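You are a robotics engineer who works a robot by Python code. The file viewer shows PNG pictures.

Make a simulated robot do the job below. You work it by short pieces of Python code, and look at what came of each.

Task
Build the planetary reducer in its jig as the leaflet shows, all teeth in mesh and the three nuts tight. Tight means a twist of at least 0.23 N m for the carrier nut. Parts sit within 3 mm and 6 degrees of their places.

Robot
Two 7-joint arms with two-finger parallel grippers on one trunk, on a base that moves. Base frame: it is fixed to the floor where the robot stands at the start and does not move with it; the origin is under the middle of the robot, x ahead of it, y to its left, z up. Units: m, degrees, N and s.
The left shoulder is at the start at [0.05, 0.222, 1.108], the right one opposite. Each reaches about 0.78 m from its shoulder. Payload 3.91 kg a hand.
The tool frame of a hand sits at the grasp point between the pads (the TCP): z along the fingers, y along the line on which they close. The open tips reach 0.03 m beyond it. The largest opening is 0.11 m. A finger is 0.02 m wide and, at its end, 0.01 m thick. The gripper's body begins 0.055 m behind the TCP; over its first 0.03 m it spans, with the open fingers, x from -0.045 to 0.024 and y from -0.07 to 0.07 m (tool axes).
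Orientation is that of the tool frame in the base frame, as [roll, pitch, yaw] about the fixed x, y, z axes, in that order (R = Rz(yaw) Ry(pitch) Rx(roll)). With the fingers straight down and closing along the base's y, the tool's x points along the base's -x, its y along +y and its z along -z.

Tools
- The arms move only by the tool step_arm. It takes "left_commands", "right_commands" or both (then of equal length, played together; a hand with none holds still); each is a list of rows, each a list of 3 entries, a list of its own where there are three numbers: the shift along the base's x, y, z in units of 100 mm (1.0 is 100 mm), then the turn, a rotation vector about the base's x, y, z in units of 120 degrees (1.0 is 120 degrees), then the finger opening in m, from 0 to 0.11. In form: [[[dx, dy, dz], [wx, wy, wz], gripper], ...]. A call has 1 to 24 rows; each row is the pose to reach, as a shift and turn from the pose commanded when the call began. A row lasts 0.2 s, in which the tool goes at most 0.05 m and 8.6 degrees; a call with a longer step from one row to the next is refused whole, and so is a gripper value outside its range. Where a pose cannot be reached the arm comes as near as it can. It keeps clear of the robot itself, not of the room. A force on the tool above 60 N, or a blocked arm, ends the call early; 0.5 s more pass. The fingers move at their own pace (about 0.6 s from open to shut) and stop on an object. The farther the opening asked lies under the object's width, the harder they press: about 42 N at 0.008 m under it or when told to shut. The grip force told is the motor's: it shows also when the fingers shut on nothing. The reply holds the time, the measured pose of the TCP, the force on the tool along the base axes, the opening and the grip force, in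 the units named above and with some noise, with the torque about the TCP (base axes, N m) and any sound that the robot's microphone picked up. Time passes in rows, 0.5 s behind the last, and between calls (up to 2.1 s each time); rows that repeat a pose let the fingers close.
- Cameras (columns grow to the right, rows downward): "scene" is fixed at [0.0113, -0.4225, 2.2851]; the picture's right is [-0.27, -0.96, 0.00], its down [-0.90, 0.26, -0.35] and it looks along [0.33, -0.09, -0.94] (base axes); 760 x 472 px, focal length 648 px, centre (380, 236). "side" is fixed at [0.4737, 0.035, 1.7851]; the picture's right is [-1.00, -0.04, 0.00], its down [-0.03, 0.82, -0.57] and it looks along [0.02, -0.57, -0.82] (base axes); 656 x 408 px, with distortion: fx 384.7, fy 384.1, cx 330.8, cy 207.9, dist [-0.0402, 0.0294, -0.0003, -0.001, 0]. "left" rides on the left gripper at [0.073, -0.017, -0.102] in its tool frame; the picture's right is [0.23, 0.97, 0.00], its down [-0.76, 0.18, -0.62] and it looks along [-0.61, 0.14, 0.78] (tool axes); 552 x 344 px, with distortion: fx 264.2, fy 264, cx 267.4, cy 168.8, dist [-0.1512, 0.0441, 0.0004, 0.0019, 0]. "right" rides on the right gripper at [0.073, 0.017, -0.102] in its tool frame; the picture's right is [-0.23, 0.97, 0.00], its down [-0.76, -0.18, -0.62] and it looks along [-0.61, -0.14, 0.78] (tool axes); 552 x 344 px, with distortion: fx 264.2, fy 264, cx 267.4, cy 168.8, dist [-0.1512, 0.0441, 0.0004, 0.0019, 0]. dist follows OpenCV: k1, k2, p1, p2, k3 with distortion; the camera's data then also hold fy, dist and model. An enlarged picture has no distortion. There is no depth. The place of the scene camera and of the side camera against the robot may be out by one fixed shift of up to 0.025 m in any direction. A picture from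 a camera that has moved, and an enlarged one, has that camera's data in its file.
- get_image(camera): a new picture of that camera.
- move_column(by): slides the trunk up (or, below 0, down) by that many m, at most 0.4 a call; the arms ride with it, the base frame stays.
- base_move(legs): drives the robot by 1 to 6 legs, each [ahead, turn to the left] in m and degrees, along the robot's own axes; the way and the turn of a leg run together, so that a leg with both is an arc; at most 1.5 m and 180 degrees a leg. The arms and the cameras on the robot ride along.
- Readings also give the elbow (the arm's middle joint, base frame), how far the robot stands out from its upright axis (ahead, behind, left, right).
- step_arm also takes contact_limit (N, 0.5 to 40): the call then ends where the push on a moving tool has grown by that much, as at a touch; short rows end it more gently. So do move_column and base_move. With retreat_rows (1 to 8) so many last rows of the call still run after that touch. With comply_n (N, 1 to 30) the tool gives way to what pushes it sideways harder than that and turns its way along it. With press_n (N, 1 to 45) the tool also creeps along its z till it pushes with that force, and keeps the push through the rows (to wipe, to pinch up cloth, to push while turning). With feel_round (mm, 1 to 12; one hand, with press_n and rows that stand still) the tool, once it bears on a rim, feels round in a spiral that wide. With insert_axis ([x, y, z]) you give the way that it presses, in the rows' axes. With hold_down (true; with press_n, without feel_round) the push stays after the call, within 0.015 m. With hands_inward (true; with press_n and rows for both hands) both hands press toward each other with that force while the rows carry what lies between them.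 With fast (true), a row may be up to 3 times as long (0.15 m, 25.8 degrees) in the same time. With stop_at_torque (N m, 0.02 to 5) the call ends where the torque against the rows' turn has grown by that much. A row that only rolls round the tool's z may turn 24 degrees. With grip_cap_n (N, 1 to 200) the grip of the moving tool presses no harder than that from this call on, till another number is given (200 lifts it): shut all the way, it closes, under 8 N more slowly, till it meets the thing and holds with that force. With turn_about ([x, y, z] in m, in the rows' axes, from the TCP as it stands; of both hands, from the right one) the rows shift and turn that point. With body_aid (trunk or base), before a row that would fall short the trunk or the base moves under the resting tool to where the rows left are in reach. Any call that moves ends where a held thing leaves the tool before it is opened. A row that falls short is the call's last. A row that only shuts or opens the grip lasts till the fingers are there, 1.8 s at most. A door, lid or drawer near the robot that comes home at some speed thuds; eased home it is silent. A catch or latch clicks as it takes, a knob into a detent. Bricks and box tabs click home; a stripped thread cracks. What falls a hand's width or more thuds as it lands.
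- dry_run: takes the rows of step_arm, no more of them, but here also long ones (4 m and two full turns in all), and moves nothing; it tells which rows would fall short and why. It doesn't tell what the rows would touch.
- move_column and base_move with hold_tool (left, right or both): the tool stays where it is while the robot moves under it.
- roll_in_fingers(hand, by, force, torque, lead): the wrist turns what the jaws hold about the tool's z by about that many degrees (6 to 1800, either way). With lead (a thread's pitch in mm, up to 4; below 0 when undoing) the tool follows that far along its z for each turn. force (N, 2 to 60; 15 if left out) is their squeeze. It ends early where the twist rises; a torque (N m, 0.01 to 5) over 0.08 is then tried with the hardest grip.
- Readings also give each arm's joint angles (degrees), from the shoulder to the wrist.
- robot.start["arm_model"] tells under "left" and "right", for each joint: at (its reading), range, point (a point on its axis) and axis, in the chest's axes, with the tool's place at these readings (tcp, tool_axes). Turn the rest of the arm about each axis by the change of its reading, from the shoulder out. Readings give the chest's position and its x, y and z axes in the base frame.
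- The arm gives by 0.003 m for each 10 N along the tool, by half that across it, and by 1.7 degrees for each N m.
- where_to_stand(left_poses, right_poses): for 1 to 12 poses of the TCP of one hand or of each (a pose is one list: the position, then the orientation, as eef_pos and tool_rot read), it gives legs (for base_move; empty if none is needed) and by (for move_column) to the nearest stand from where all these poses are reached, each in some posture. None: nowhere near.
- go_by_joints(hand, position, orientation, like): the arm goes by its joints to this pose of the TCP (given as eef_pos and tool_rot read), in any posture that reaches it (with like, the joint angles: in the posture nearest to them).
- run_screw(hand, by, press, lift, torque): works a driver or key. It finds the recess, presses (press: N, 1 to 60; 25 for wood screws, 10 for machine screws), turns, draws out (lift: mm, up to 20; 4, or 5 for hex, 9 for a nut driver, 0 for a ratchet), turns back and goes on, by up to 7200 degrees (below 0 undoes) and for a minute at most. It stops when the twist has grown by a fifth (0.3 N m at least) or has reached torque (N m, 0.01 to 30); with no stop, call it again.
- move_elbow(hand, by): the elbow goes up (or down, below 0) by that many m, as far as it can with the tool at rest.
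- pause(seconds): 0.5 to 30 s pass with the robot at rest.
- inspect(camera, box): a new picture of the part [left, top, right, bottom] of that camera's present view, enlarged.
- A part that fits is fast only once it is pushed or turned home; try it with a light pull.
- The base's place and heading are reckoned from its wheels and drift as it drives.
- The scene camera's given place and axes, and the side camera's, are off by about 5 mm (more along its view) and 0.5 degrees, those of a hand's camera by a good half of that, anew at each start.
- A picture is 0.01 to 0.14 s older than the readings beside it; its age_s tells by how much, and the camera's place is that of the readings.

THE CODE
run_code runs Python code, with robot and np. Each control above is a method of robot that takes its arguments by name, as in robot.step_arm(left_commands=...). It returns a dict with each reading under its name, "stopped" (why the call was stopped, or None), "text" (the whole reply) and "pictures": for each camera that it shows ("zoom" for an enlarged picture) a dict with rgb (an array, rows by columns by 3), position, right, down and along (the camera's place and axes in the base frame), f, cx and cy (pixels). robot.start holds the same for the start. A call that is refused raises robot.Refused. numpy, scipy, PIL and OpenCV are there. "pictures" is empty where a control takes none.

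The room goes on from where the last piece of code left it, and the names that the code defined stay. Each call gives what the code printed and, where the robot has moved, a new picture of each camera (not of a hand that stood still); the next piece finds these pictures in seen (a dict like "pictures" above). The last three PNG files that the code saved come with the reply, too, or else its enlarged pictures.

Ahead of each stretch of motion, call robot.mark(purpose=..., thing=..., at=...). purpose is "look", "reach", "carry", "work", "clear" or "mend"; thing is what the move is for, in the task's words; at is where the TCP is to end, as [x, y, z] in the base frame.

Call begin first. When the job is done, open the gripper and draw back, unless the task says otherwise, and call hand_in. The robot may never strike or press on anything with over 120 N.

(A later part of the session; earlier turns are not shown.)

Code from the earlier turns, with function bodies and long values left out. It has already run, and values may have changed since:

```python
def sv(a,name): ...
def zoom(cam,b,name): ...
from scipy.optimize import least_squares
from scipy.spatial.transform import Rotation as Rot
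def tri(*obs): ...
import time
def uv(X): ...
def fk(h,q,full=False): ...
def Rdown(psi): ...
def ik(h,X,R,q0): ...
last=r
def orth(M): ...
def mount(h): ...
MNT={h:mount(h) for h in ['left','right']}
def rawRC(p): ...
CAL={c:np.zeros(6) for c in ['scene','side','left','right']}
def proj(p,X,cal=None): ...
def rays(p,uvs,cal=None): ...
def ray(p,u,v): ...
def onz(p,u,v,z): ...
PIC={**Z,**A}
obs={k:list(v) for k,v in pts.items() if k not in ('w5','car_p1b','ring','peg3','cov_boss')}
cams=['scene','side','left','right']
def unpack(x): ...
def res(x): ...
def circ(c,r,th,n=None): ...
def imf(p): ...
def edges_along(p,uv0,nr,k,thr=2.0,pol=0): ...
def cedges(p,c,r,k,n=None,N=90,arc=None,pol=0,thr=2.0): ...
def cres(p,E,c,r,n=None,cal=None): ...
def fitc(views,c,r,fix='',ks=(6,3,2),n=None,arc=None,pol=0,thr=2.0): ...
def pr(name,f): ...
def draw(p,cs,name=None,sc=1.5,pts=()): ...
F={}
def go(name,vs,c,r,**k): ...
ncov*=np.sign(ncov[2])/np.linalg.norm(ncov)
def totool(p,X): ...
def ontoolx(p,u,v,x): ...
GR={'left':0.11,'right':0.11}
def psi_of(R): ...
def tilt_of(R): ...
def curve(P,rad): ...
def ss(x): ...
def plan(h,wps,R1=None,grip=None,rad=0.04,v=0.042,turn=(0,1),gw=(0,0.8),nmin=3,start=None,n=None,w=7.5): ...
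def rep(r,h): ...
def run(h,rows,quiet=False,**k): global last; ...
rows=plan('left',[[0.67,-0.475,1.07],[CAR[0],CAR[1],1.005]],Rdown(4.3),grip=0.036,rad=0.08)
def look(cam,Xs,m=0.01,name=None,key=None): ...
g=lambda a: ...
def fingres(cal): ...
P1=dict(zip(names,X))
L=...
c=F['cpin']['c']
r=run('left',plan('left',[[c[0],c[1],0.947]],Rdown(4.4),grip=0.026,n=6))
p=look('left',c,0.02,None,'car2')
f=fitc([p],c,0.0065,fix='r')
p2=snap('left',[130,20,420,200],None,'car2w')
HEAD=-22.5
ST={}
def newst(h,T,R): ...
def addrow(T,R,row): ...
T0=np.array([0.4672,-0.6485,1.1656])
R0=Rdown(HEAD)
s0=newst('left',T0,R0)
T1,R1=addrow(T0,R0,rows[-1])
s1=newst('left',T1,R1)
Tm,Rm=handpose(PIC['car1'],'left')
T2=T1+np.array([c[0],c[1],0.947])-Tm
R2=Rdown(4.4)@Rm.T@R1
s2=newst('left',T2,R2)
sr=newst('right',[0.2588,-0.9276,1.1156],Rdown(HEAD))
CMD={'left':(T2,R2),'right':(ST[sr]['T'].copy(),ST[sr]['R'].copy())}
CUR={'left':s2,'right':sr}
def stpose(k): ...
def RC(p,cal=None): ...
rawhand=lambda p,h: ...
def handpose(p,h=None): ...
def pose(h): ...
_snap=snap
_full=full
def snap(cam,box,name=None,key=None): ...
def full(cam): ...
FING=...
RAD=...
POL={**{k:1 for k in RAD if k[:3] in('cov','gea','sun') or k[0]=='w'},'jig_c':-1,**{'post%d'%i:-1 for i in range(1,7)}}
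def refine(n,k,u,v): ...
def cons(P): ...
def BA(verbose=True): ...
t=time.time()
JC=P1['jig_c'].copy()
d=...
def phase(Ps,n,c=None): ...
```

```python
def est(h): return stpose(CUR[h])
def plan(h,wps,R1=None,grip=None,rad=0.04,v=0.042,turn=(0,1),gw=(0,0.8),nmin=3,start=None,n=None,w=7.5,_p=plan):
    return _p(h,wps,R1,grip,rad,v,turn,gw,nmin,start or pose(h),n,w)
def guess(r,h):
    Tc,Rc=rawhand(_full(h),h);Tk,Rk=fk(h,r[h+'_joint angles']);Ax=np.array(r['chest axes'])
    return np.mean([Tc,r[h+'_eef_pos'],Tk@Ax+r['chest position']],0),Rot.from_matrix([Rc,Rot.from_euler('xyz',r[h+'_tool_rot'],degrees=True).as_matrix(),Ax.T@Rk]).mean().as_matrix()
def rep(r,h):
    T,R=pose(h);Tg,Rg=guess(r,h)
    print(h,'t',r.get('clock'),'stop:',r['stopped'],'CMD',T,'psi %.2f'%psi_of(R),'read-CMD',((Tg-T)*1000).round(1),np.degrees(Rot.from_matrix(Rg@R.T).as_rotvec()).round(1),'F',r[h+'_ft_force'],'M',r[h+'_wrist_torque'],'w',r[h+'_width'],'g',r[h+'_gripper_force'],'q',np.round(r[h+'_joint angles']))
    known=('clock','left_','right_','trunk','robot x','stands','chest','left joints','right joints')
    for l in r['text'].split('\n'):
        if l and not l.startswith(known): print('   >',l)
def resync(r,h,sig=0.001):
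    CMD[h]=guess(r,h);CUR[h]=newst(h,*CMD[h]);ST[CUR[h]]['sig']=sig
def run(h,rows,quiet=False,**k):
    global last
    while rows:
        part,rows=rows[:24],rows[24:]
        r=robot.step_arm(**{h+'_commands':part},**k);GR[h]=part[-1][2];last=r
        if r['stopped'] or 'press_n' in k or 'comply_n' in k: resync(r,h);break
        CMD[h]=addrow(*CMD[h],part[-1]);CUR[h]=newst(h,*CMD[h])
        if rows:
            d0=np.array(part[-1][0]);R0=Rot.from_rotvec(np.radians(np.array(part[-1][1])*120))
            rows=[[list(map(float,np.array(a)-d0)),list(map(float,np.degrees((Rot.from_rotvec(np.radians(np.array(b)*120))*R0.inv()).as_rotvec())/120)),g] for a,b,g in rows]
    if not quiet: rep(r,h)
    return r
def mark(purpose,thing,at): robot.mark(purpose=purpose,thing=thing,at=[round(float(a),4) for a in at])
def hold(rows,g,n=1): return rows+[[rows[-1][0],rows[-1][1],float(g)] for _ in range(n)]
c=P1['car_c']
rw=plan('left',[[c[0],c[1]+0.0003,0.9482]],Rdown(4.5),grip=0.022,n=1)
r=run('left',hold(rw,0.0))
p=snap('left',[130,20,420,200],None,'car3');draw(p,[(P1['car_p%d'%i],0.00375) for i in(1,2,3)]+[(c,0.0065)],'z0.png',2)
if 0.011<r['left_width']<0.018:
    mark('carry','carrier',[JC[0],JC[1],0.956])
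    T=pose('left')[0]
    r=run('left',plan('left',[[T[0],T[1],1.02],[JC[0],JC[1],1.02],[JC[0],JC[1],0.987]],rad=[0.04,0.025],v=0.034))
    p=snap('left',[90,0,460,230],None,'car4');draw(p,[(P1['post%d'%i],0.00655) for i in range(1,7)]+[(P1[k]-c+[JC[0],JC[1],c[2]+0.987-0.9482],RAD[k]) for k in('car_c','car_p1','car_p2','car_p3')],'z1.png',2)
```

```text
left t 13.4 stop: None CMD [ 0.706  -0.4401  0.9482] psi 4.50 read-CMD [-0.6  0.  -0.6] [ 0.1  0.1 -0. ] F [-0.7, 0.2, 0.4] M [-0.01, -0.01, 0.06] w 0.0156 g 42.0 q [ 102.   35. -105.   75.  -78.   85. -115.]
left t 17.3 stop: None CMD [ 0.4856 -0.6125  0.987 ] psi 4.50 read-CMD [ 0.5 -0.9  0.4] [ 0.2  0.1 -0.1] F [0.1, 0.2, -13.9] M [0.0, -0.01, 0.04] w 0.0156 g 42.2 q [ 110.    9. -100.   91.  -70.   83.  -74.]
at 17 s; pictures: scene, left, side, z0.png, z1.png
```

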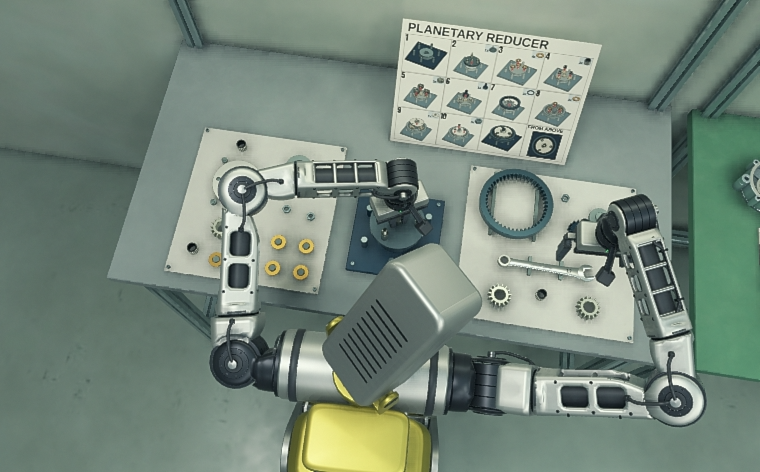

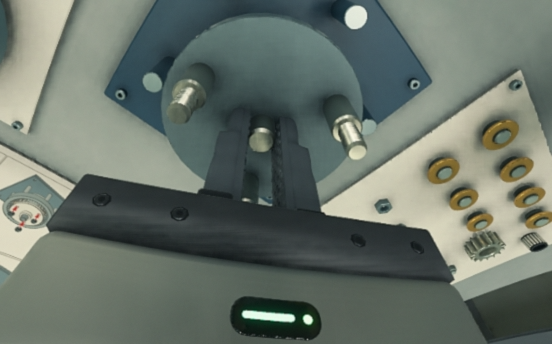

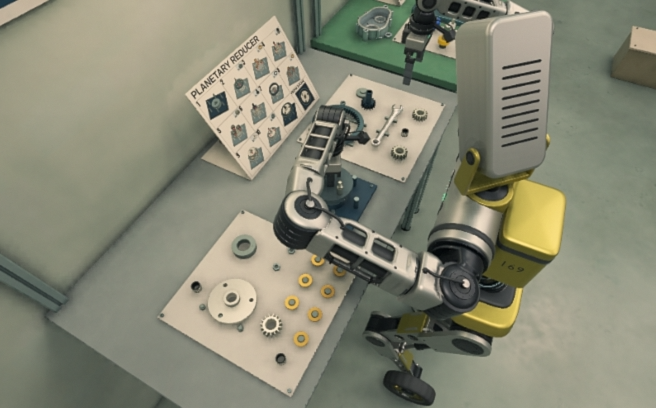

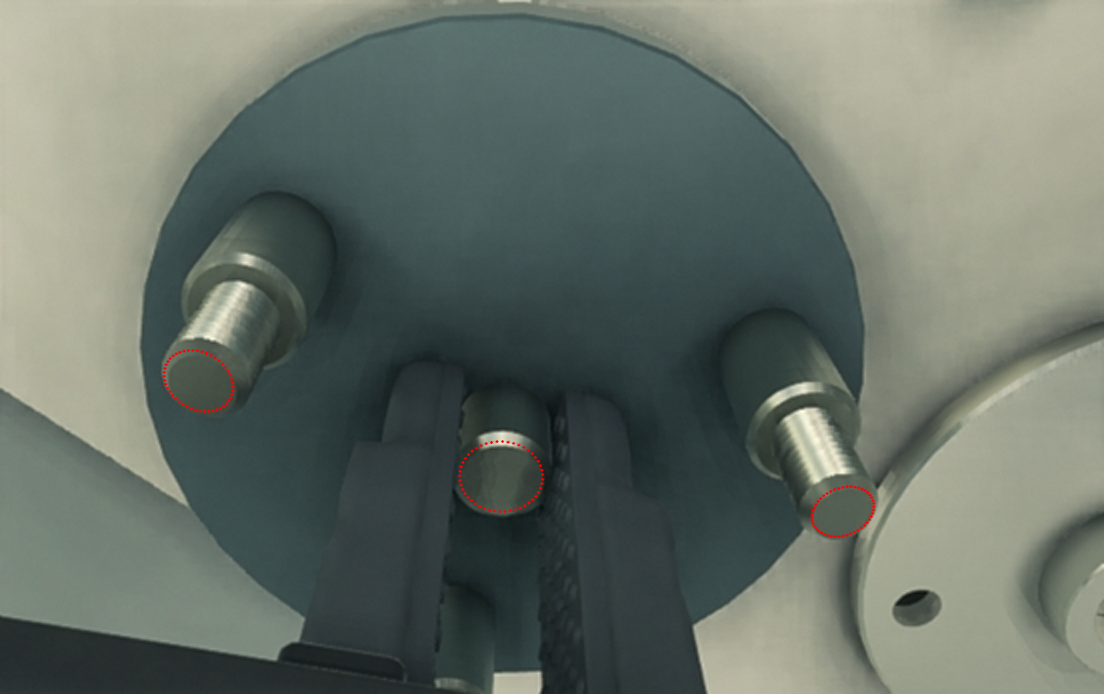

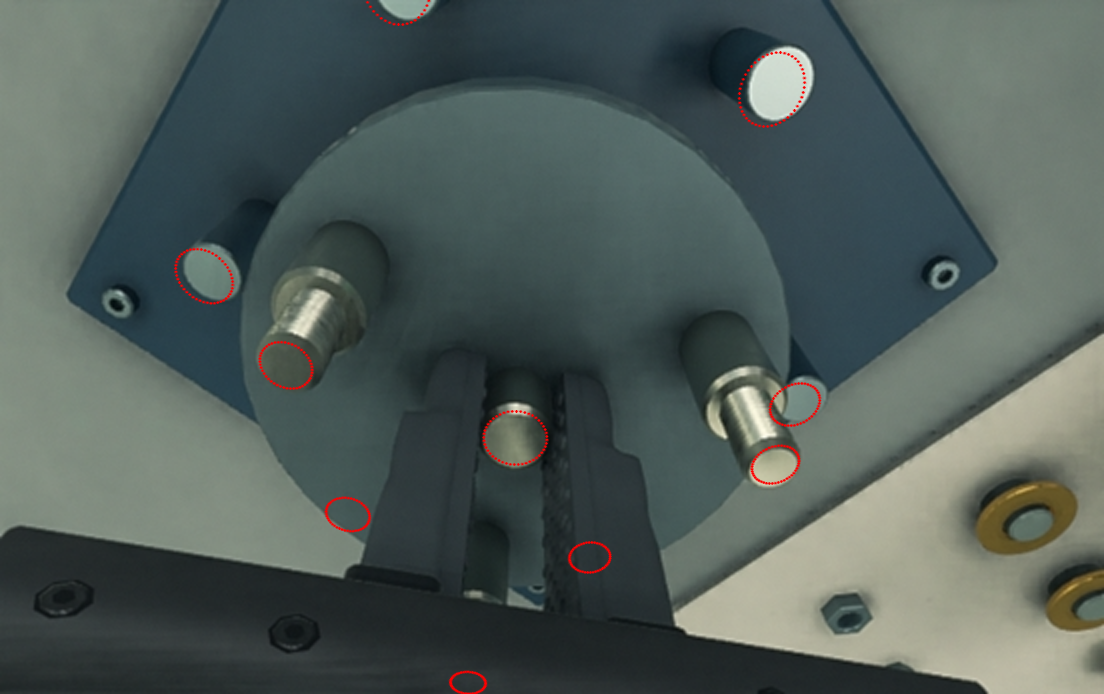

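```python
def locate(h,items,sig=(0.0008,0.003),ks=(5,2.5,2),show=True):
    # items: (picture, centre, radius, polarity); fits the present station's deviation
    k=CUR[h];st=ST[k];sg=max(sig[0],st.get('sig',0))
    for kk in ks:
        Es=[]
        for it in items:
            p,c,r,pol=it[:4];arc=it[4] if len(it)>4 else None
            E=cedges(p,np.array(c),r,kk*max(1,p['f']/800) if kk>2.5 else kk,pol=pol,thr=1.2,arc=arc)
            if len(E)>12: Es.append((p,E,np.array(c),r))
        def f(x):
            st['d']=x[:6]
            return np.r_[np.concatenate([cres(p,E,c,r+dr)/np.sqrt(len(E)/20) for (p,E,c,r),dr in zip(Es,x[6:])])/0.5,x[:3]/sg,x[3:6]/sig[1],x[6:]/0.0001]
        s=least_squares(f,np.r_[st['d'],np.zeros(len(Es))],loss='cauchy',f_scale=max(1,kk/3),x_scale=1e-3);st['d']=s.x[:6].copy()
    if show: print('loc',h,(st['d'][:3]*1000).round(2),np.degrees(st['d'][3:]).round(2),'med px',[round(float(np.median(np.abs(cres(p,E,c,r+dr)))),2) for (p,E,c,r),dr in zip(Es,s.x[6:])])
    return st['d']
its=[]
for n in ['post3','post5','post4','w1','w2','w3']:
    p=look('left',P1[n],0.02,None,'car4'+n);q=proj(p,P1[n])[0]
    f=fitc([p],P1[n],RAD[n],fix='zr',ks=(14,6,3),pol=POL[n]);print(n,(f['c']-P1[n])*1000,f['n'])
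    if n!='post4': obs[n].append(refine(n,'car4'+n,*proj(p,f['c'])[0]))
    else: obs[n].append(('car4'+n,*proj(p,f['c'])[0]))
BA(False);JC=P1['jig_c'].copy();print(JC)
T,R=est('left');print(T,tilt_of(R),psi_of(R))
# held carrier
held={}
for n in ['car_p2','car_p3','car_c']:
    X=P1[n]-P1['car_c']+T+R@[0,0,0.0147]
    p=look('left',X,0.012);f=fitc([p],X,RAD[n],fix='zr',ks=(8,4,2),thr=1.0);held[n]=f['c'];print(n,f['c'],(f['c']-X)*1000,f['n'],f['rms'])
    draw(p,[f],'z%d.png'%len(held),1)
d=held['car_p3']-held['car_p2'];print('yaw',np.degrees(np.arctan2(d[1],d[0]))-90,np.linalg.norm(d))
```

```text
Traceback (most recent call last):
  File "code27", line 20, in <module>
    f=fitc([p],P1[n],RAD[n],fix='zr',ks=(14,6,3),pol=POL[n]);print(n,(f['c']-P1[n])*1000,f['n'])
  File "code16", line 46, in fitc
    s=least_squares(f,x[free],loss='cauchy',f_scale=max(0.4,k/5),x_scale=1e-3);x[free]=s.x
  File "code16", line 45, in f
    z=x.copy();z[free]=y;return np.concatenate([cres(p,E,z[:3],z[3],n) for p,E in Es])
                                ~~~~~~~~~~~~~~^^^^^^^^^^^^^^^^^^^^^^^^^^^^^^^^^^^^^^^^
ValueError: need at least one array to concatenate
at 17 s; pictures: 073_zoom.png
```

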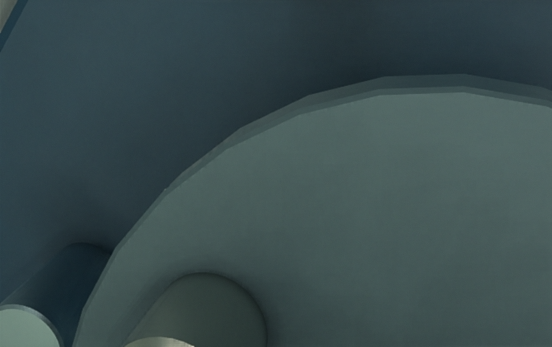

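```python
def addobs(h,ns,tag):
    for n in ns:
        p=look(h,P1[n],0.02,None,tag+n)
        try: f=fitc([p],P1[n],RAD[n],fix='zr',ks=(14,6,3),pol=POL.get(n,0))
        except Exception as e: print(n,'no');continue
        print(n,((f['c']-P1[n])*1000).round(2),f['n'])
        o=refine(n,tag+n,*proj(p,f['c'])[0]);obs[n].append(o)
addobs('left',['post2','post4','w1','w2','w3'],'car4')
BA(False);JC=P1['jig_c'].copy();print(JC)
T,R=est('left');print(T,tilt_of(R),psi_of(R))
held={}
for n in ['car_p2','car_p3','car_c']:
    X=P1[n]-P1['car_c']+T+R@[0,0,0.0147]
    p=look('left',X,0.012);f=fitc([p],X,RAD[n],fix='zr',ks=(8,4,2),thr=1.0);held[n]=f['c'];print(n,f['c'],(f['c']-X)*1000,f['n'],f['rms'])
    draw(p,[f],'z%d.png'%len(held),1)
d=held['car_p3']-held['car_p2'];print('yaw',np.degrees(np.arctan2(d[1],d[0]))-90,np.linalg.norm(d))
```

```text
post2 [-1.46  1.61  0.  ] 64
post4 [-1.46  1.26  0.  ] 47
w1 [-2.89 -0.53  0.  ] 55
w2 [-3.39 -1.1   0.  ] 58
w3 [-3.85 -1.67  0.  ] 56
rms 0.5323137619424401
fing [ 0.3  0.4 -0.3  2.5  1.5  0.5  1.3  1.9 -0.5  0.2  0.9 -0.2  0.3  0.3 -0.5  0.   2.7  0.5 -2.3 -0.9 -0.7 -3.6 -2.4 -2.  -0.3 -1.2 -1.1 -1.7  2.9
  1.7]
scene [ 3.03 19.69 11.74] [0.27 0.5  0.55]
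side [11.37  9.23 10.86] [0.15 0.07 0.2 ]
left [ 2.83  0.21 -5.74] [-0.22  0.18 -0.06]
right [-2.11 -0.02  0.78] [-0.08 -0.13  0.02]
st 0 [-0.02  0.38 -0.52] [-0.03  0.07 -0.  ]
st 1 [0.05 1.   0.17] [-0.02  0.12 -0.01]
st 2 [-0.5  -0.31 -0.24] [ 0.01 -0.12  0.03]
st 3 [-0.25  0.02 -0.03] [-0.04 -0.   -0.02]
st 5 [ 0.89 -1.25  0.7 ] [ 0.11 -0.11 -0.15]
[ 0.4854 -0.6122  0.9133]
[ 0.4865 -0.6138  0.9877] [0.1096 0.1118] 4.34623549308822
car_p2 [ 0.4674 -0.6543  1.0011] [0.146  0.1279 0.    ] 74 0.28767441317358433
car_p3 [ 0.4617 -0.5768  1.0011] [ 0.6395 -0.0822  0.    ] 89 0.38682734746234976
car_c [ 0.487  -0.6138  0.973 ] [ 0.4859 -0.0033  0.    ] 89 0.19677237517235838
yaw 4.168091254751275 0.07769535741114479
at 17 s; pictures: z1.png, z2.png, z3.png
```

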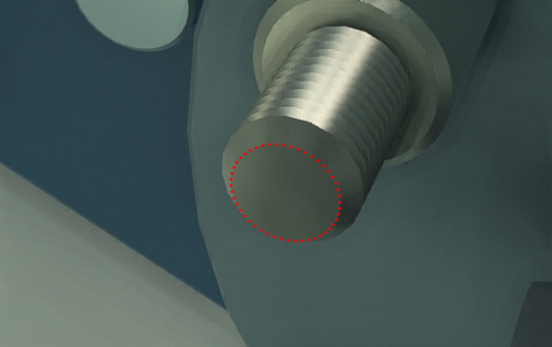

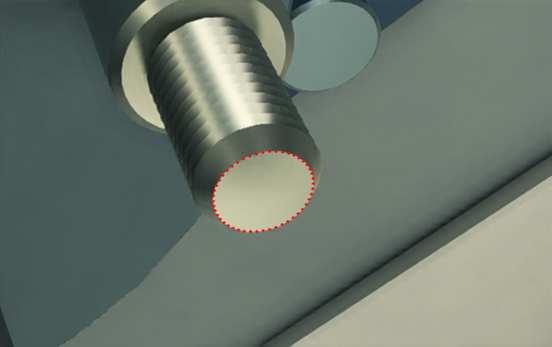

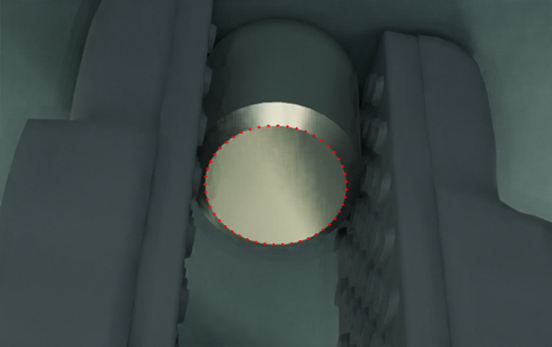

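```python
T,R=pose('left');dl=JC-held['car_c'];dl[2]=0
Rn=Rot.from_euler('z',0.35,degrees=True).as_matrix()@R
rw=plan('left',[T+dl+[0,0,-0.005]],Rn,n=2)
rw+=[[[rw[-1][0][0],rw[-1][0][1],float(z*10)],rw[-1][1],0.0] for z in np.arange(-0.009,-0.0335,-0.004)]
r=run('left',rw,contact_limit=8)
```

```text
left t 19.1 stop: stopped in row 6 (left hand): the force on the tool changed by as much as was asked; the commanded pose now lies on the row's line, as far along as the tool got CMD [ 0.4845 -0.6108  0.9731] psi 4.85 read-CMD [0. 0. 0.] [0. 0. 0.] F [0.8, -1.3, -11.3] M [-0.04, -0.01, 0.02] w 0.0156 g 41.6 q [ 109.    9. -101.   93.  -72.   82.  -72.]
   > stopped in row 6 (left hand): the force on the tool changed by as much as was asked; the commanded pose now lies on the row's line, as far along as the tool got
at 19 s; pictures: scene, left, side
```

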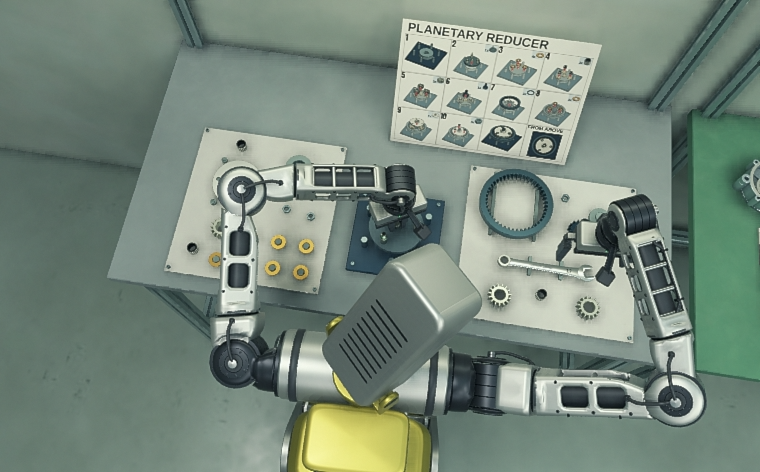

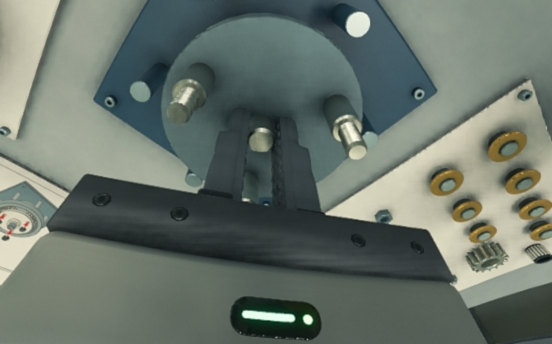

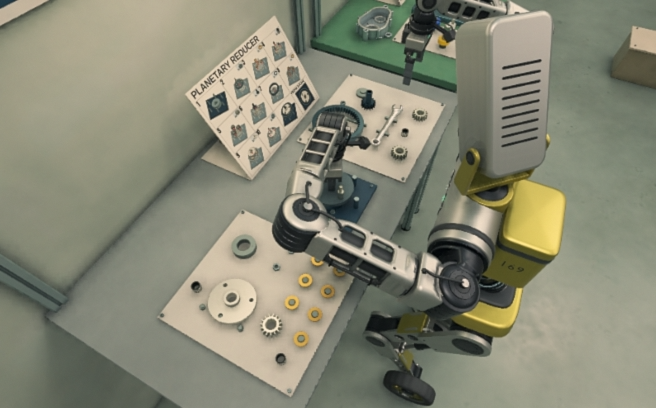

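```python
def litems(h,ns): return [(look(h,P1[n],0.02),P1[n],RAD[n],POL.get(n,0)) for n in ns]
its=litems('left',['post2','post4','w1','w2','w3'])
locate('left',its,ks=(8,4,2.5,2))
T,R=est('left');print(T,tilt_of(R),psi_of(R))
def heldcar():
    T,R=est('left');held={}
    for n in ['car_p2','car_p3','car_c']:
        X=P1[n]-P1['car_c']+T+R@[0,0,0.0147]
        p=look('left',X,0.012);f=fitc([p],X,RAD[n],fix='zr',ks=(8,4,2),thr=1.0);held[n]=f['c'];print(n,f['c'],(f['c']-X)*1000,f['n'],f['rms'])
    d=held['car_p3']-held['car_p2'];print('yaw',np.degrees(np.arctan2(d[1],d[0]))-90,np.linalg.norm(d),'off',(held['car_c']-JC)*1000);return held
held=heldcar()
p=snap('left',[90,0,460,230]);draw(p,[(P1['post%d'%i],0.00655) for i in range(1,7)]+[(held[k],RAD[k]) for k in held],'z0.png',2)
look('side',JC,0.09,'z1.png');look('scene',JC,0.09,'z2.png');
```

```text
loc left [-0.25  0.01  0.25] [-0.05 -0.12 -0.06] med px [0.25, 0.07, 0.2, 0.11, 0.09]
[ 0.4842 -0.6108  0.9734] [ 0.2873 -0.221 ] 4.78927879640961
car_p2 [ 0.4654 -0.6514  0.9867] [0.3954 0.1523 0.    ] 69 0.415555861328455
car_p3 [ 0.4589 -0.5741  0.9867] [ 0.0957 -0.2715  0.    ] 90 0.22992460999149544
car_c [ 0.4848 -0.6109  0.9587] [0.4784 0.0032 0.    ] 90 0.1509970139192096
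yaw 4.764096457762832 0.0775440877118822 off [-0.568   1.3395 45.3679]
at 19 s; pictures: z0.png, z1.png, z2.png
```

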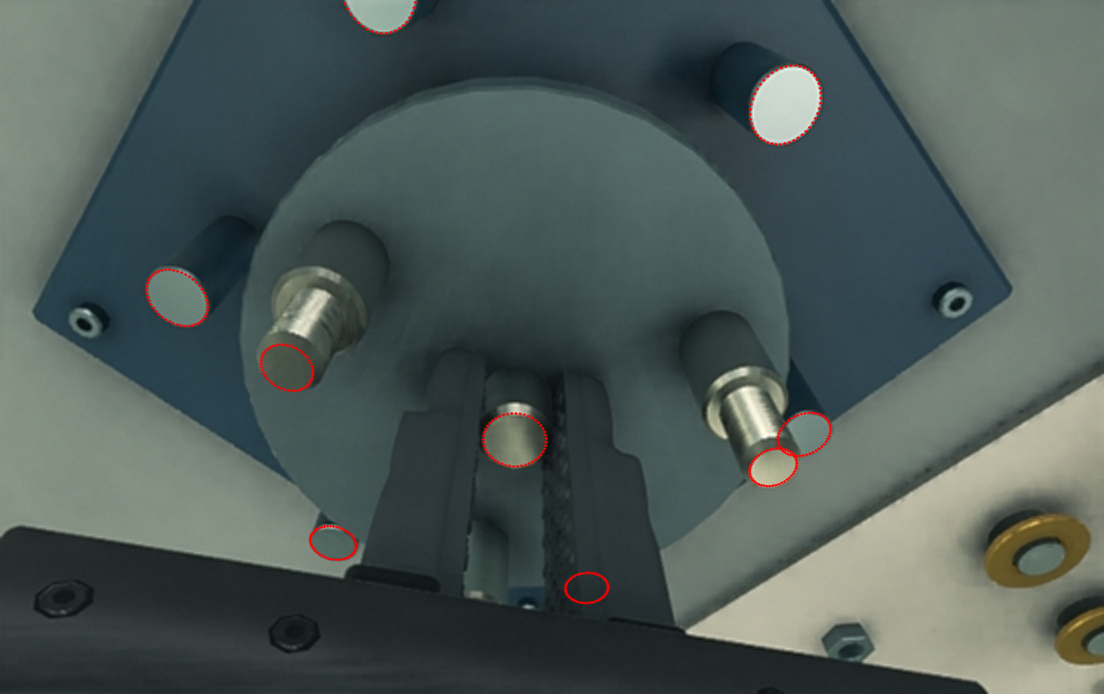

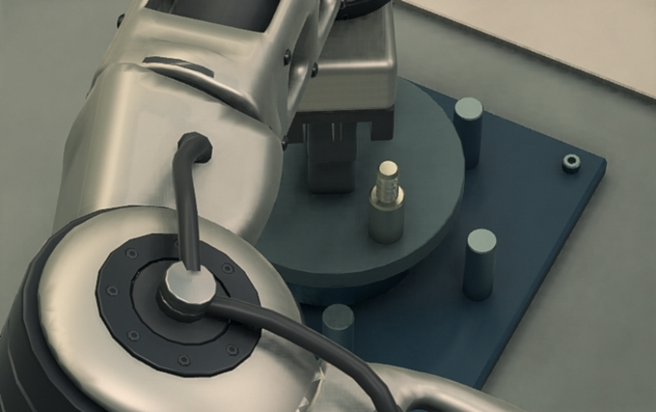

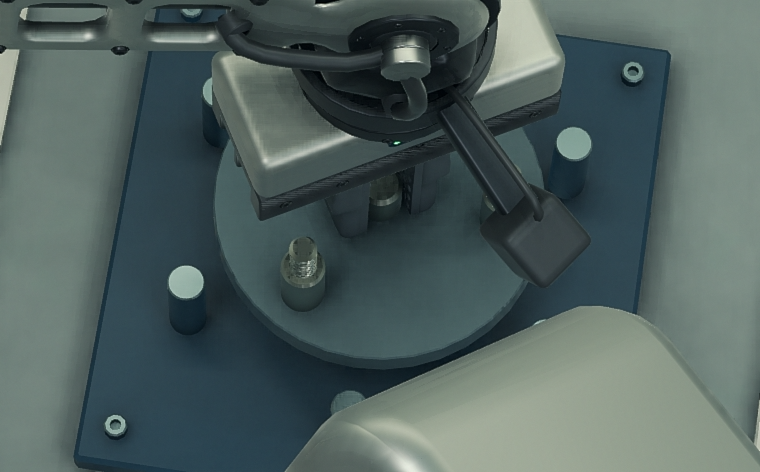

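```python
T,R=pose('left');dl=(JC-held['car_c'])*10;rz=[0,0,-0.2/120]
rw=[[[dl[0],dl[1],0.003],rz,0.0],[[dl[0],dl[1],0.003],rz,0.0]]+[[[dl[0],dl[1],float(z*10)],rz,0.0] for z in [-0.001,-0.003,-0.006,-0.010,-0.014,-0.017,-0.019,-0.021]]
r=run('left',rw,contact_limit=10)
```

```text
left t 21.7 stop: stopped in row 10 (left hand): the force on the tool changed by as much as was asked; the commanded pose now lies on the row's line, as far along as the tool got CMD [ 0.4844 -0.6116  0.9575] psi 4.82 read-CMD [0. 0. 0.] [0. 0. 0.] F [-1.0, 0.7, -10.4] M [-0.01, -0.1, -0.02] w 0.0156 g 42.1 q [ 107.    9. -102.   93.  -74.   80.  -72.]
   > stopped in row 10 (left hand): the force on the tool changed by as much as was asked; the commanded pose now lies on the row's line, as far along as the tool got
at 22 s; pictures: scene, left, side
```

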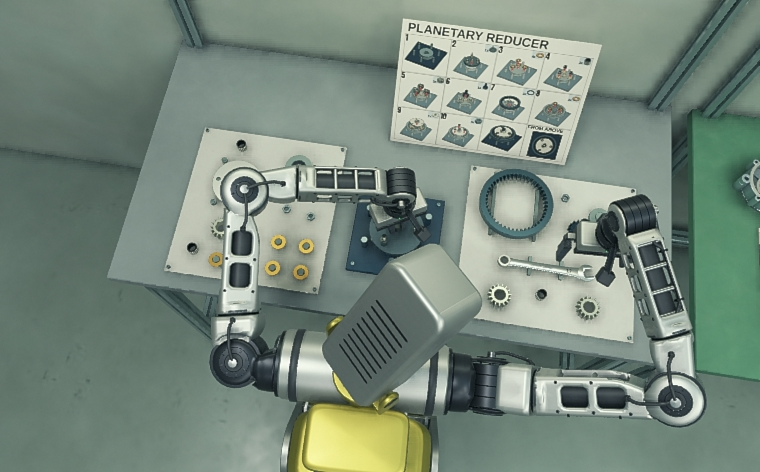

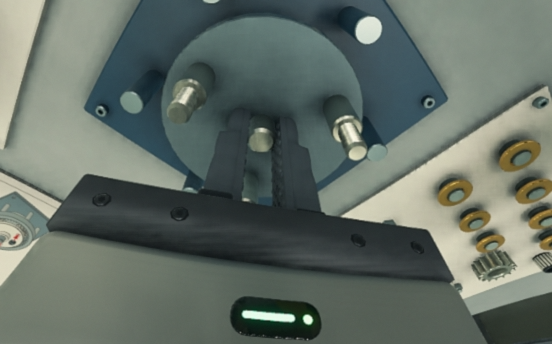

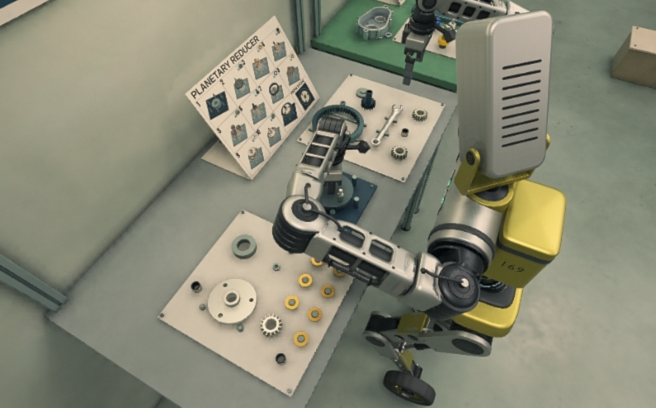

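```python
import re
def resync_line(r,h,start,part):
    m=re.search(r'row (\d+)',r['stopped'] or '');Tg,Rg=guess(r,h)
    i=min(int(m.group(1))-1,len(part)-1) if m else len(part)-1
    P=[start]+[addrow(*start,q) for q in part[:i+1]];best=None
    for (Ta,Ra),(Tb,Rb) in zip(P[:-1],P[1:]):
        d=Tb-Ta;t=np.clip((Tg-Ta)@d/max(d@d,1e-12),0,1);X=Ta+t*d;e=np.linalg.norm(X-Tg)
        if best is None or e<=best[0]: best=(e,X,Rot.from_rotvec(t*Rot.from_matrix(Rb@Ra.T).as_rotvec()).as_matrix()@Ra)
    CMD[h]=best[1:];CUR[h]=newst(h,*CMD[h]);ST[CUR[h]]['sig']=0.001
def run(h,rows,quiet=False,**k):
    global last
    while rows:
        part,rows=rows[:24],rows[24:];start=pose(h)
        r=robot.step_arm(**{h+'_commands':part},**k);GR[h]=part[-1][2];last=r
        if 'press_n' in k or 'comply_n' in k: resync(r,h);break
        if r['stopped']: resync_line(r,h,start,part);break
        CMD[h]=addrow(*CMD[h],part[-1]);CUR[h]=newst(h,*CMD[h])
        if rows:
            d0=np.array(part[-1][0]);R0=Rot.from_rotvec(np.radians(np.array(part[-1][1])*120))
            rows=[[list(map(float,np.array(a)-d0)),list(map(float,np.degrees((Rot.from_rotvec(np.radians(np.array(b)*120))*R0.inv()).as_rotvec())/120)),g] for a,b,g in rows]
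    if not quiet: rep(r,h)
    return r
Tc=ST[5]['T']+np.r_[(JC-np.array([0.487,-0.6138,0]))[:2],0]+np.r_[dl[:2]/10,0];Tc[2]=0.9575
CMD['left']=(Tc,Rdown(4.65));CUR['left']=newst('left',*CMD['left']);print(Tc)
its=litems('left',['post2','post3','post4','w1','w2','w3'])
locate('left',its,ks=(8,4,2.5,2))
T,R=est('left');print(T,tilt_of(R),psi_of(R))
held=heldcar()
for w,(vs,g) in dict(w4=(['h','L3'],('h',504,120)),w5=(['b','h','L3'],('h',433,247)),w6=(['b','k','L3'],('k',476,55))).items():
    X=onz(PIC[g[0]],g[1],g[2],P1['w1'][2]+0.001);X[2]=P1['w1'][2]
    f=fitc([PIC[v] for v in vs],X,0.0088,fix='z',ks=(3,2,2),pol=1);pr(w,f);P1[w]=f['c'];RAD[w]=0.0088;POL[w]=1
for w in ['w1','w2','w3','w7']: print(w,P1[w])
p=look('left',[P1['w1'],P1['w4']],0.022);draw(p,[(P1[w]-[0,0,dz],0.0166) for w in['w1','w4'] for dz in(0,0.003)],'z0.png',2);
```

```text
[ 0.4846 -0.6123  0.9575]
loc left [0.  0.4 0.4] [-0.01 -0.14  0.12] med px [0.33, 0.12, 0.16, 0.16, 0.12, 0.1]
[ 0.4846 -0.6119  0.9579] [ 0.1439 -0.0087] 4.77227325054423
car_p2 [ 0.4656 -0.6524  0.9713] [0.3012 0.0893 0.    ] 76 0.2898215384309475
car_p3 [ 0.4597 -0.575   0.9713] [ 0.601  -0.1263  0.    ] 89 0.40025813501304025
car_c [ 0.4851 -0.6119  0.9432] [ 0.495  -0.0079  0.    ] 87 0.2432624830023487
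yaw 4.3108256819154604 0.0777041605000656 off [-0.2536  0.3048 29.8938]
w4 [ 0.4565 -0.3823  0.8965] d=17.82 rms 0.19 150 152
w5 [ 0.484  -0.3244  0.8965] d=17.75 rms 0.16 250 252
w6 [ 0.5115 -0.2667  0.8965] d=17.76 rms 0.16 246 248
w1 [ 0.5124 -0.409   0.8965]
w2 [ 0.54   -0.3511  0.8965]
w3 [ 0.5675 -0.2933  0.8965]
w7 [ 0.539  -0.2089  0.8965]
at 22 s; pictures: z0.png
```

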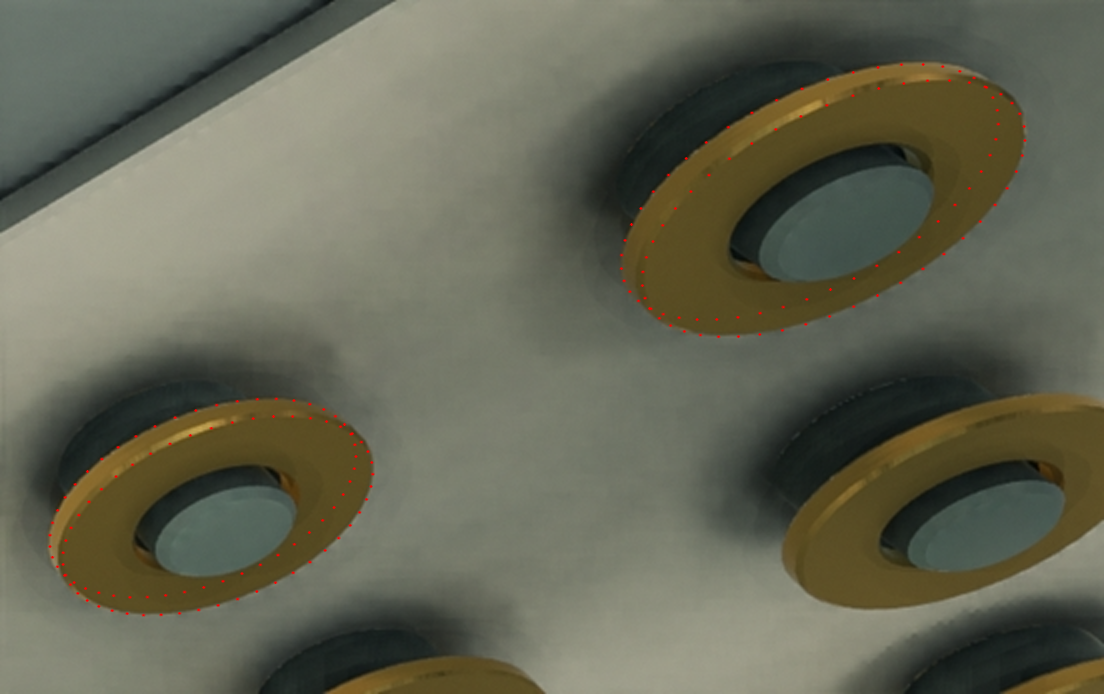

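```python
def opened(h,g):
    return [[[0,0,0],[0,0,0],float(g)]]
T,R=pose('left')
mark('clear','carrier',[T[0],T[1],1.02])
r=run('left',opened('left',0.026),quiet=True)
w=P1['w1'];ZW=0.922
mark('reach','washer',[w[0],w[1],ZW])
r=run('left',plan('left',[[T[0],T[1],1.025],[w[0],w[1],1.015],[w[0],w[1],ZW]],Rdown(4.5),grip=0.044,rad=[0.02,0.04],v=0.04,gw=(0.25,0.7)))
its=litems('left',['w1','w2','w4','w5'][:2])
locate('left',its,ks=(8,4,2.5,2))
p=look('left',w,0.028);draw(p,[(w-[0,0,dz],0.0166) for dz in(0,0.003)]+[(w,0.0088)],'z0.png',2)
print(totool(p,w))
```

```text
left t 25.4 stop: None CMD [ 0.5124 -0.409   0.922 ] psi 4.50 read-CMD [-0.9  1.9  2.2] [ 0.  -0.2  0.2] F [0.3, 0.4, -0.4] M [-0.03, 0.03, -0.03] w 0.0433 g 0.0 q [ 106.   50. -107.  126.  -84.   81.  -79.]
loc left [0.73 2.35 0.38] [-0.04  0.02  0.  ] med px [0.1]
[ 0.0009 -0.0023  0.0259]
at 25 s; pictures: scene, left, side, z0.png
```

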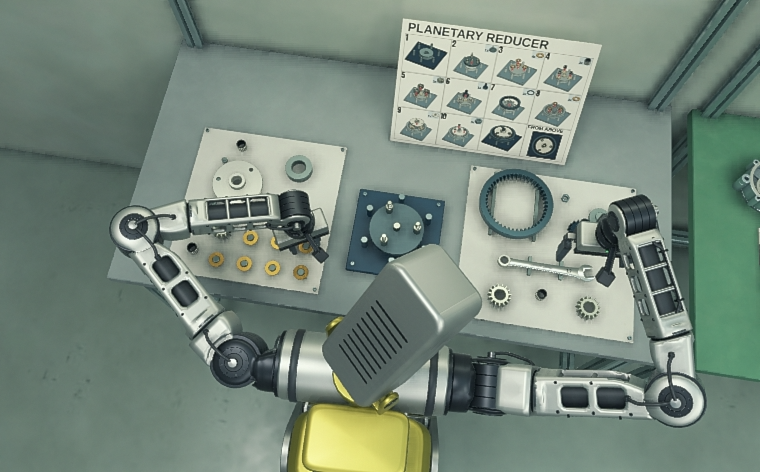

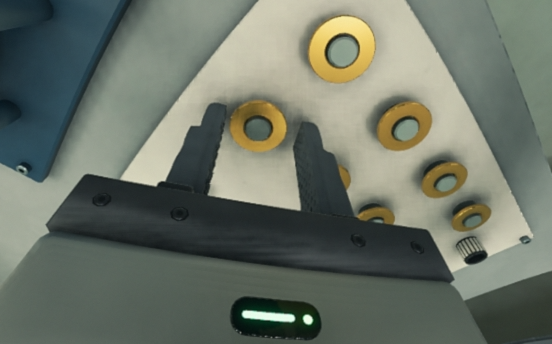

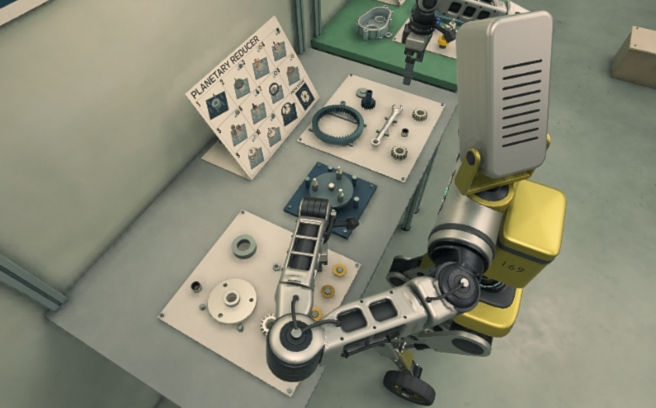

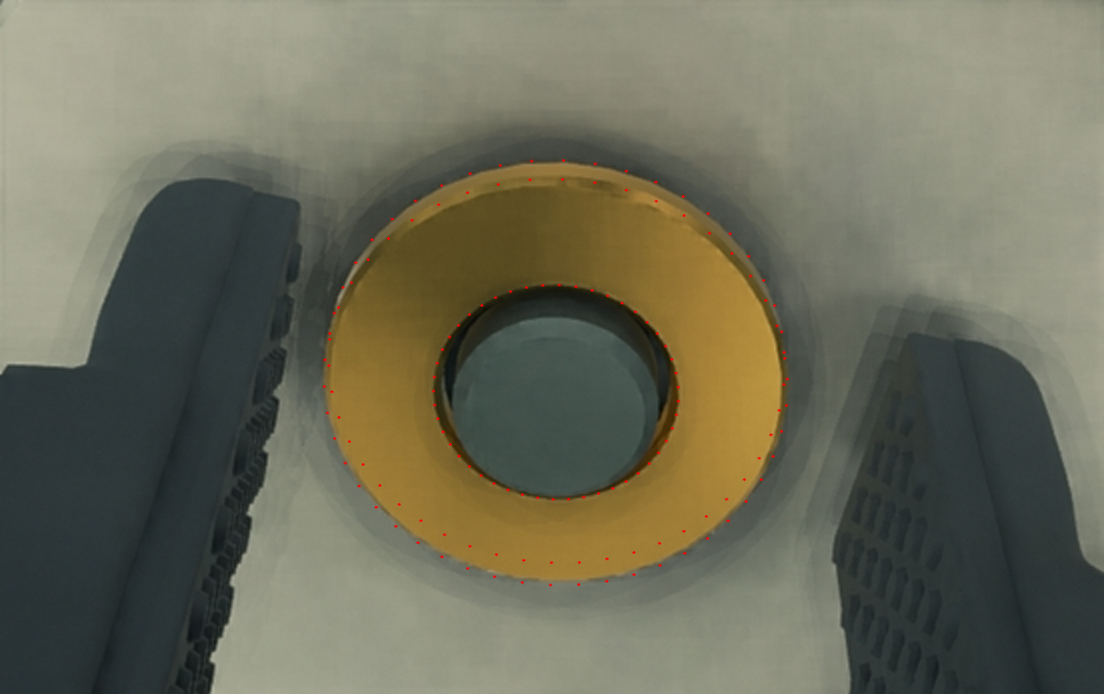

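```python
p0=p
p=look('left',w,0.028)
its=litems('left',['w1','w4','w5','w6'])
locate('left',its,ks=(8,4,2.5,2))
print(totool(p,w),p0['age_s'],p['age_s'],p0['position'],p['position'])
draw(p,[(w-[0,0,dz],0.0166) for dz in(0,0.003)]+[(w,0.0088)],'z0.png',2)
print(last['text'])
```

```text
loc left [-0.66  1.98  2.88] [0.01 0.03 0.23] med px [0.13, 0.06, 0.13, 0.09]
[-0.0005 -0.002   0.0284] 0.044 0.044 [ 0.4404 -0.4306  1.0263] [ 0.4404 -0.4306  1.0263]
clock: 25.4
left_eef_pos: [0.5104, -0.4068, 0.9239]
left_tool_rot: [-179.9, 0.2, -175.4]
left_ft_force: [0.3, 0.4, -0.4]
left_wrist_torque: [-0.03, 0.03, -0.03]
left_width: 0.0433
left_gripper_force: 0.0
left_joint angles: [106.4, 50.1, -106.9, 126.3, -84.1, 80.6, -78.6]
left_elbow: [0.5233, -0.1218, 1.1579]
right_eef_pos: [0.259, -0.9273, 1.1163]
right_tool_rot: [-180.0, -0.1, 157.6]
right_ft_force: [0.3, 0.3, -0.4]
right_wrist_torque: [0.0, 0.02, -0.01]
right_width: 0.1101
right_gripper_force: 0.1
right_joint angles: [10.1, 112.6, 12.8, 107.9, 119.3, -103.7, 22.0]
right_elbow: [-0.0166, -0.907, 1.2256]
left joints allow a turn about the tool's z of: [90.0, -250.0]
trunk travel left (down, up): [-0.35, 0.133]
robot x, y, heading: [0.1264, -0.4341, -22.5]
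stands out: [0.393, 0.293, 0.504, 0.564]
chest position: [0.1273, -0.4323, 1.107]
chest axes: [[0.924, -0.3824, 0.0], [0.3824, 0.924, -0.0001], [0.0, 0.0001, 1.0]]
at 25 s; pictures: z0.png
```

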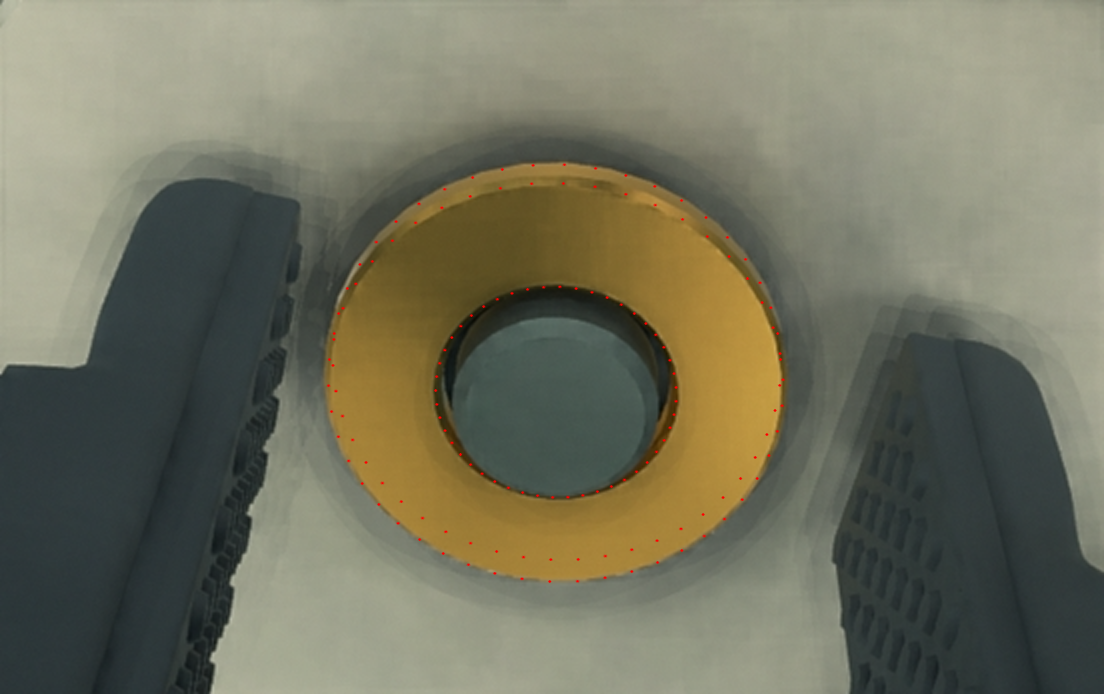

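```python
r=robot.pause(seconds=0.5);rep(r,'left')
CUR['left']=newst('left',*CMD['left'])
its=litems('left',['w1','w4','w5','w6'])
locate('left',its,sig=(0.002,0.003),ks=(8,4,2.5,2))
print(r['chest position'],r['left_elbow'])
```

```text
left t 25.9 stop: None CMD [ 0.5124 -0.409   0.922 ] psi 4.50 read-CMD [-0.9  1.7  2.6] [-0.  -0.2  0.2] F [0.5, 0.6, 0.6] M [0.0, -0.03, 0.0] w 0.0433 g 0.0 q [ 106.   50. -107.  126.  -84.   81.  -79.]
loc left [-0.6   2.99  3.25] [-2.15 -0.02 -0.2 ] med px [0.36, 0.29, 0.77, 0.44]
[0.1272, -0.4324, 1.107] [0.5233, -0.1218, 1.1579]
at 26 s; pictures: scene, side, 164_zoom.png, 166_zoom.png, 168_zoom.png
```

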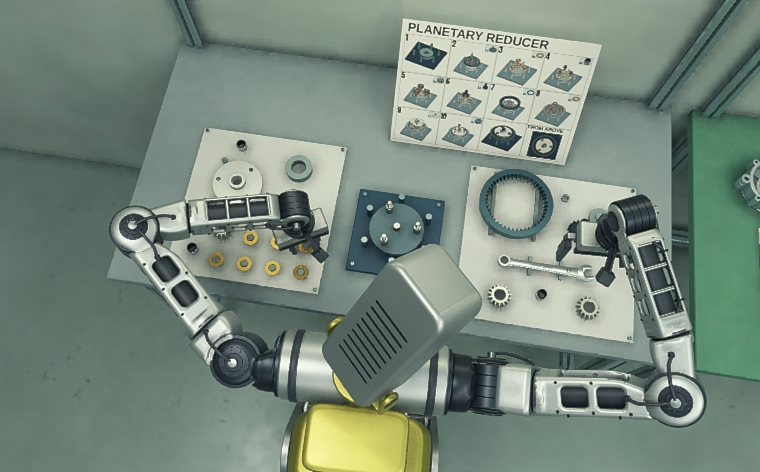

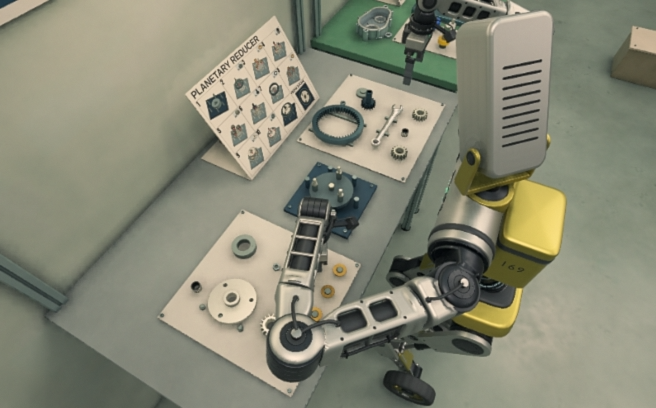

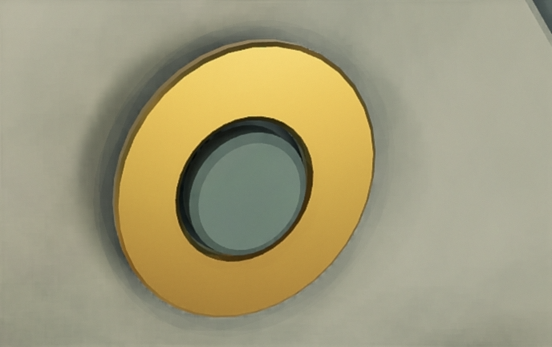

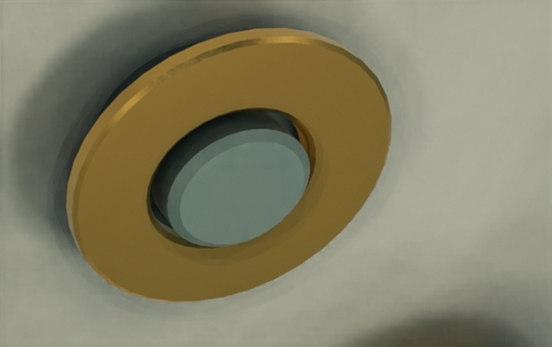

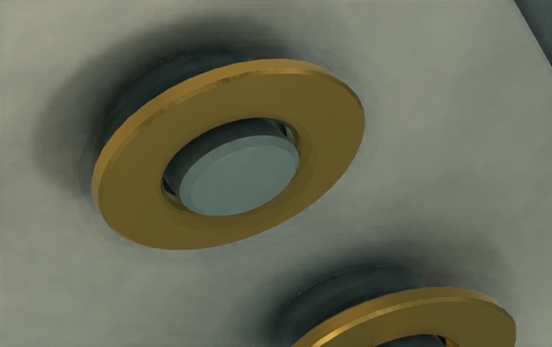

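```python
def seed(h,r=None):
    Tg,Rg=guess(r or last,h);st=ST[CUR[h]];st['d']=np.r_[Tg-st['T'],0,0,0];st['d0']=st['d'].copy()
def locate(h,items,sig=(0.0008,0.002),ks=(10,5,2.5,2),show=True):
    st=ST[CUR[h]];d0=st.get('d0',np.zeros(6))
    for j,kk in enumerate(ks):
        Es=[]
        for it in items:
            p,c,r,pol=it[:4];arc=it[4] if len(it)>4 else None
            E=cedges(p,np.array(c),r,kk,pol=pol,thr=1.2,arc=arc)
            if len(E)>12: Es.append((p,E,np.array(c),r))
        wgt=0.5 if kk<3 else kk/2
        def f(x):
            st['d']=x[:6]
            return np.concatenate([cres(p,E,c,r+dr) for (p,E,c,r),dr in zip(Es,x[6:])])/wgt
        def g(x):
            e=f(x);e=np.sign(e)*np.sqrt(np.log1p(e*e))*0.5
            return np.r_[e,(x[:3]-d0[:3])/sig[0],x[3:6]/sig[1],x[6:]/0.00008]
        s=least_squares(g,np.r_[st['d'],np.zeros(len(Es))],x_scale=1e-3,max_nfev=30);st['d']=s.x[:6].copy()
    med=[round(float(np.median(np.abs(cres(p,E,c,r+dr)))),2) for (p,E,c,r),dr in zip(Es,s.x[6:])]
    if show: print('loc',h,(st['d'][:3]*1000).round(2),np.degrees(st['d'][3:]).round(2),'med px',med,[len(e[1]) for e in Es])
    return med
def wits(h,ws):
    o=[]
    for n in ws:
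        p=look(h,P1[n],0.024);o+=[(p,P1[n],0.0088,1,(0,70)),(p,P1[n]-[0,0,0.0003],0.0165,0,(180,100))]
    return o
seed('left');its=wits('left',['w1','w4','w5','w6']);locate('left',its)
T,R=pose('left');Te,Re=est('left');dl=np.array([w[0],w[1],ZW])-Te;print(dl)
r=run('left',hold(plan('left',[T+dl],n=2,grip=0.040),0.0))
seed('left');its=wits('left',['w4','w5','w6']);locate('left',its)
p=look('left',w,0.028);f=fitc([p],w,0.0165,fix='zr',arc=(180,100));pr('w',f);print(totool(p,f['c']))
draw(p,[(w-[0,0,dz],0.0166) for dz in(0,0.003)]+[(w,0.0088)],'z0.png',2);
```

```text
loc left [-0.57  2.04  3.08] [-0.05  0.02  0.19] med px [0.15, 0.35, 0.1, 0.44, 0.17, 0.12, 0.49, 0.14] [35, 46, 35, 49, 34, 40, 35, 44]
[ 0.0006 -0.002  -0.0031]
left t 27.1 stop: None CMD [ 0.513  -0.411   0.9189] psi 4.50 read-CMD [-0.9  0.9  1.8] [ 0.1 -0.1  0.2] F [-0.3, 1.5, 0.6] M [0.03, -0.02, -0.01] w 0.0325 g 42.1 q [ 106.   49. -107.  126.  -85.   80.  -78.]
loc left [-0.74  1.19  2.12] [ 0.07 -0.01  0.14] med px [0.33, 0.21, 0.16, 0.1, 0.5, 0.17] [35, 50, 35, 42, 35, 43]
w [ 0.5124 -0.41    0.8965] d=33.00 rms 0.37 39 48
[-0.0001 -0.0002  0.0246]
at 27 s; pictures: scene, left, side, z0.png
```

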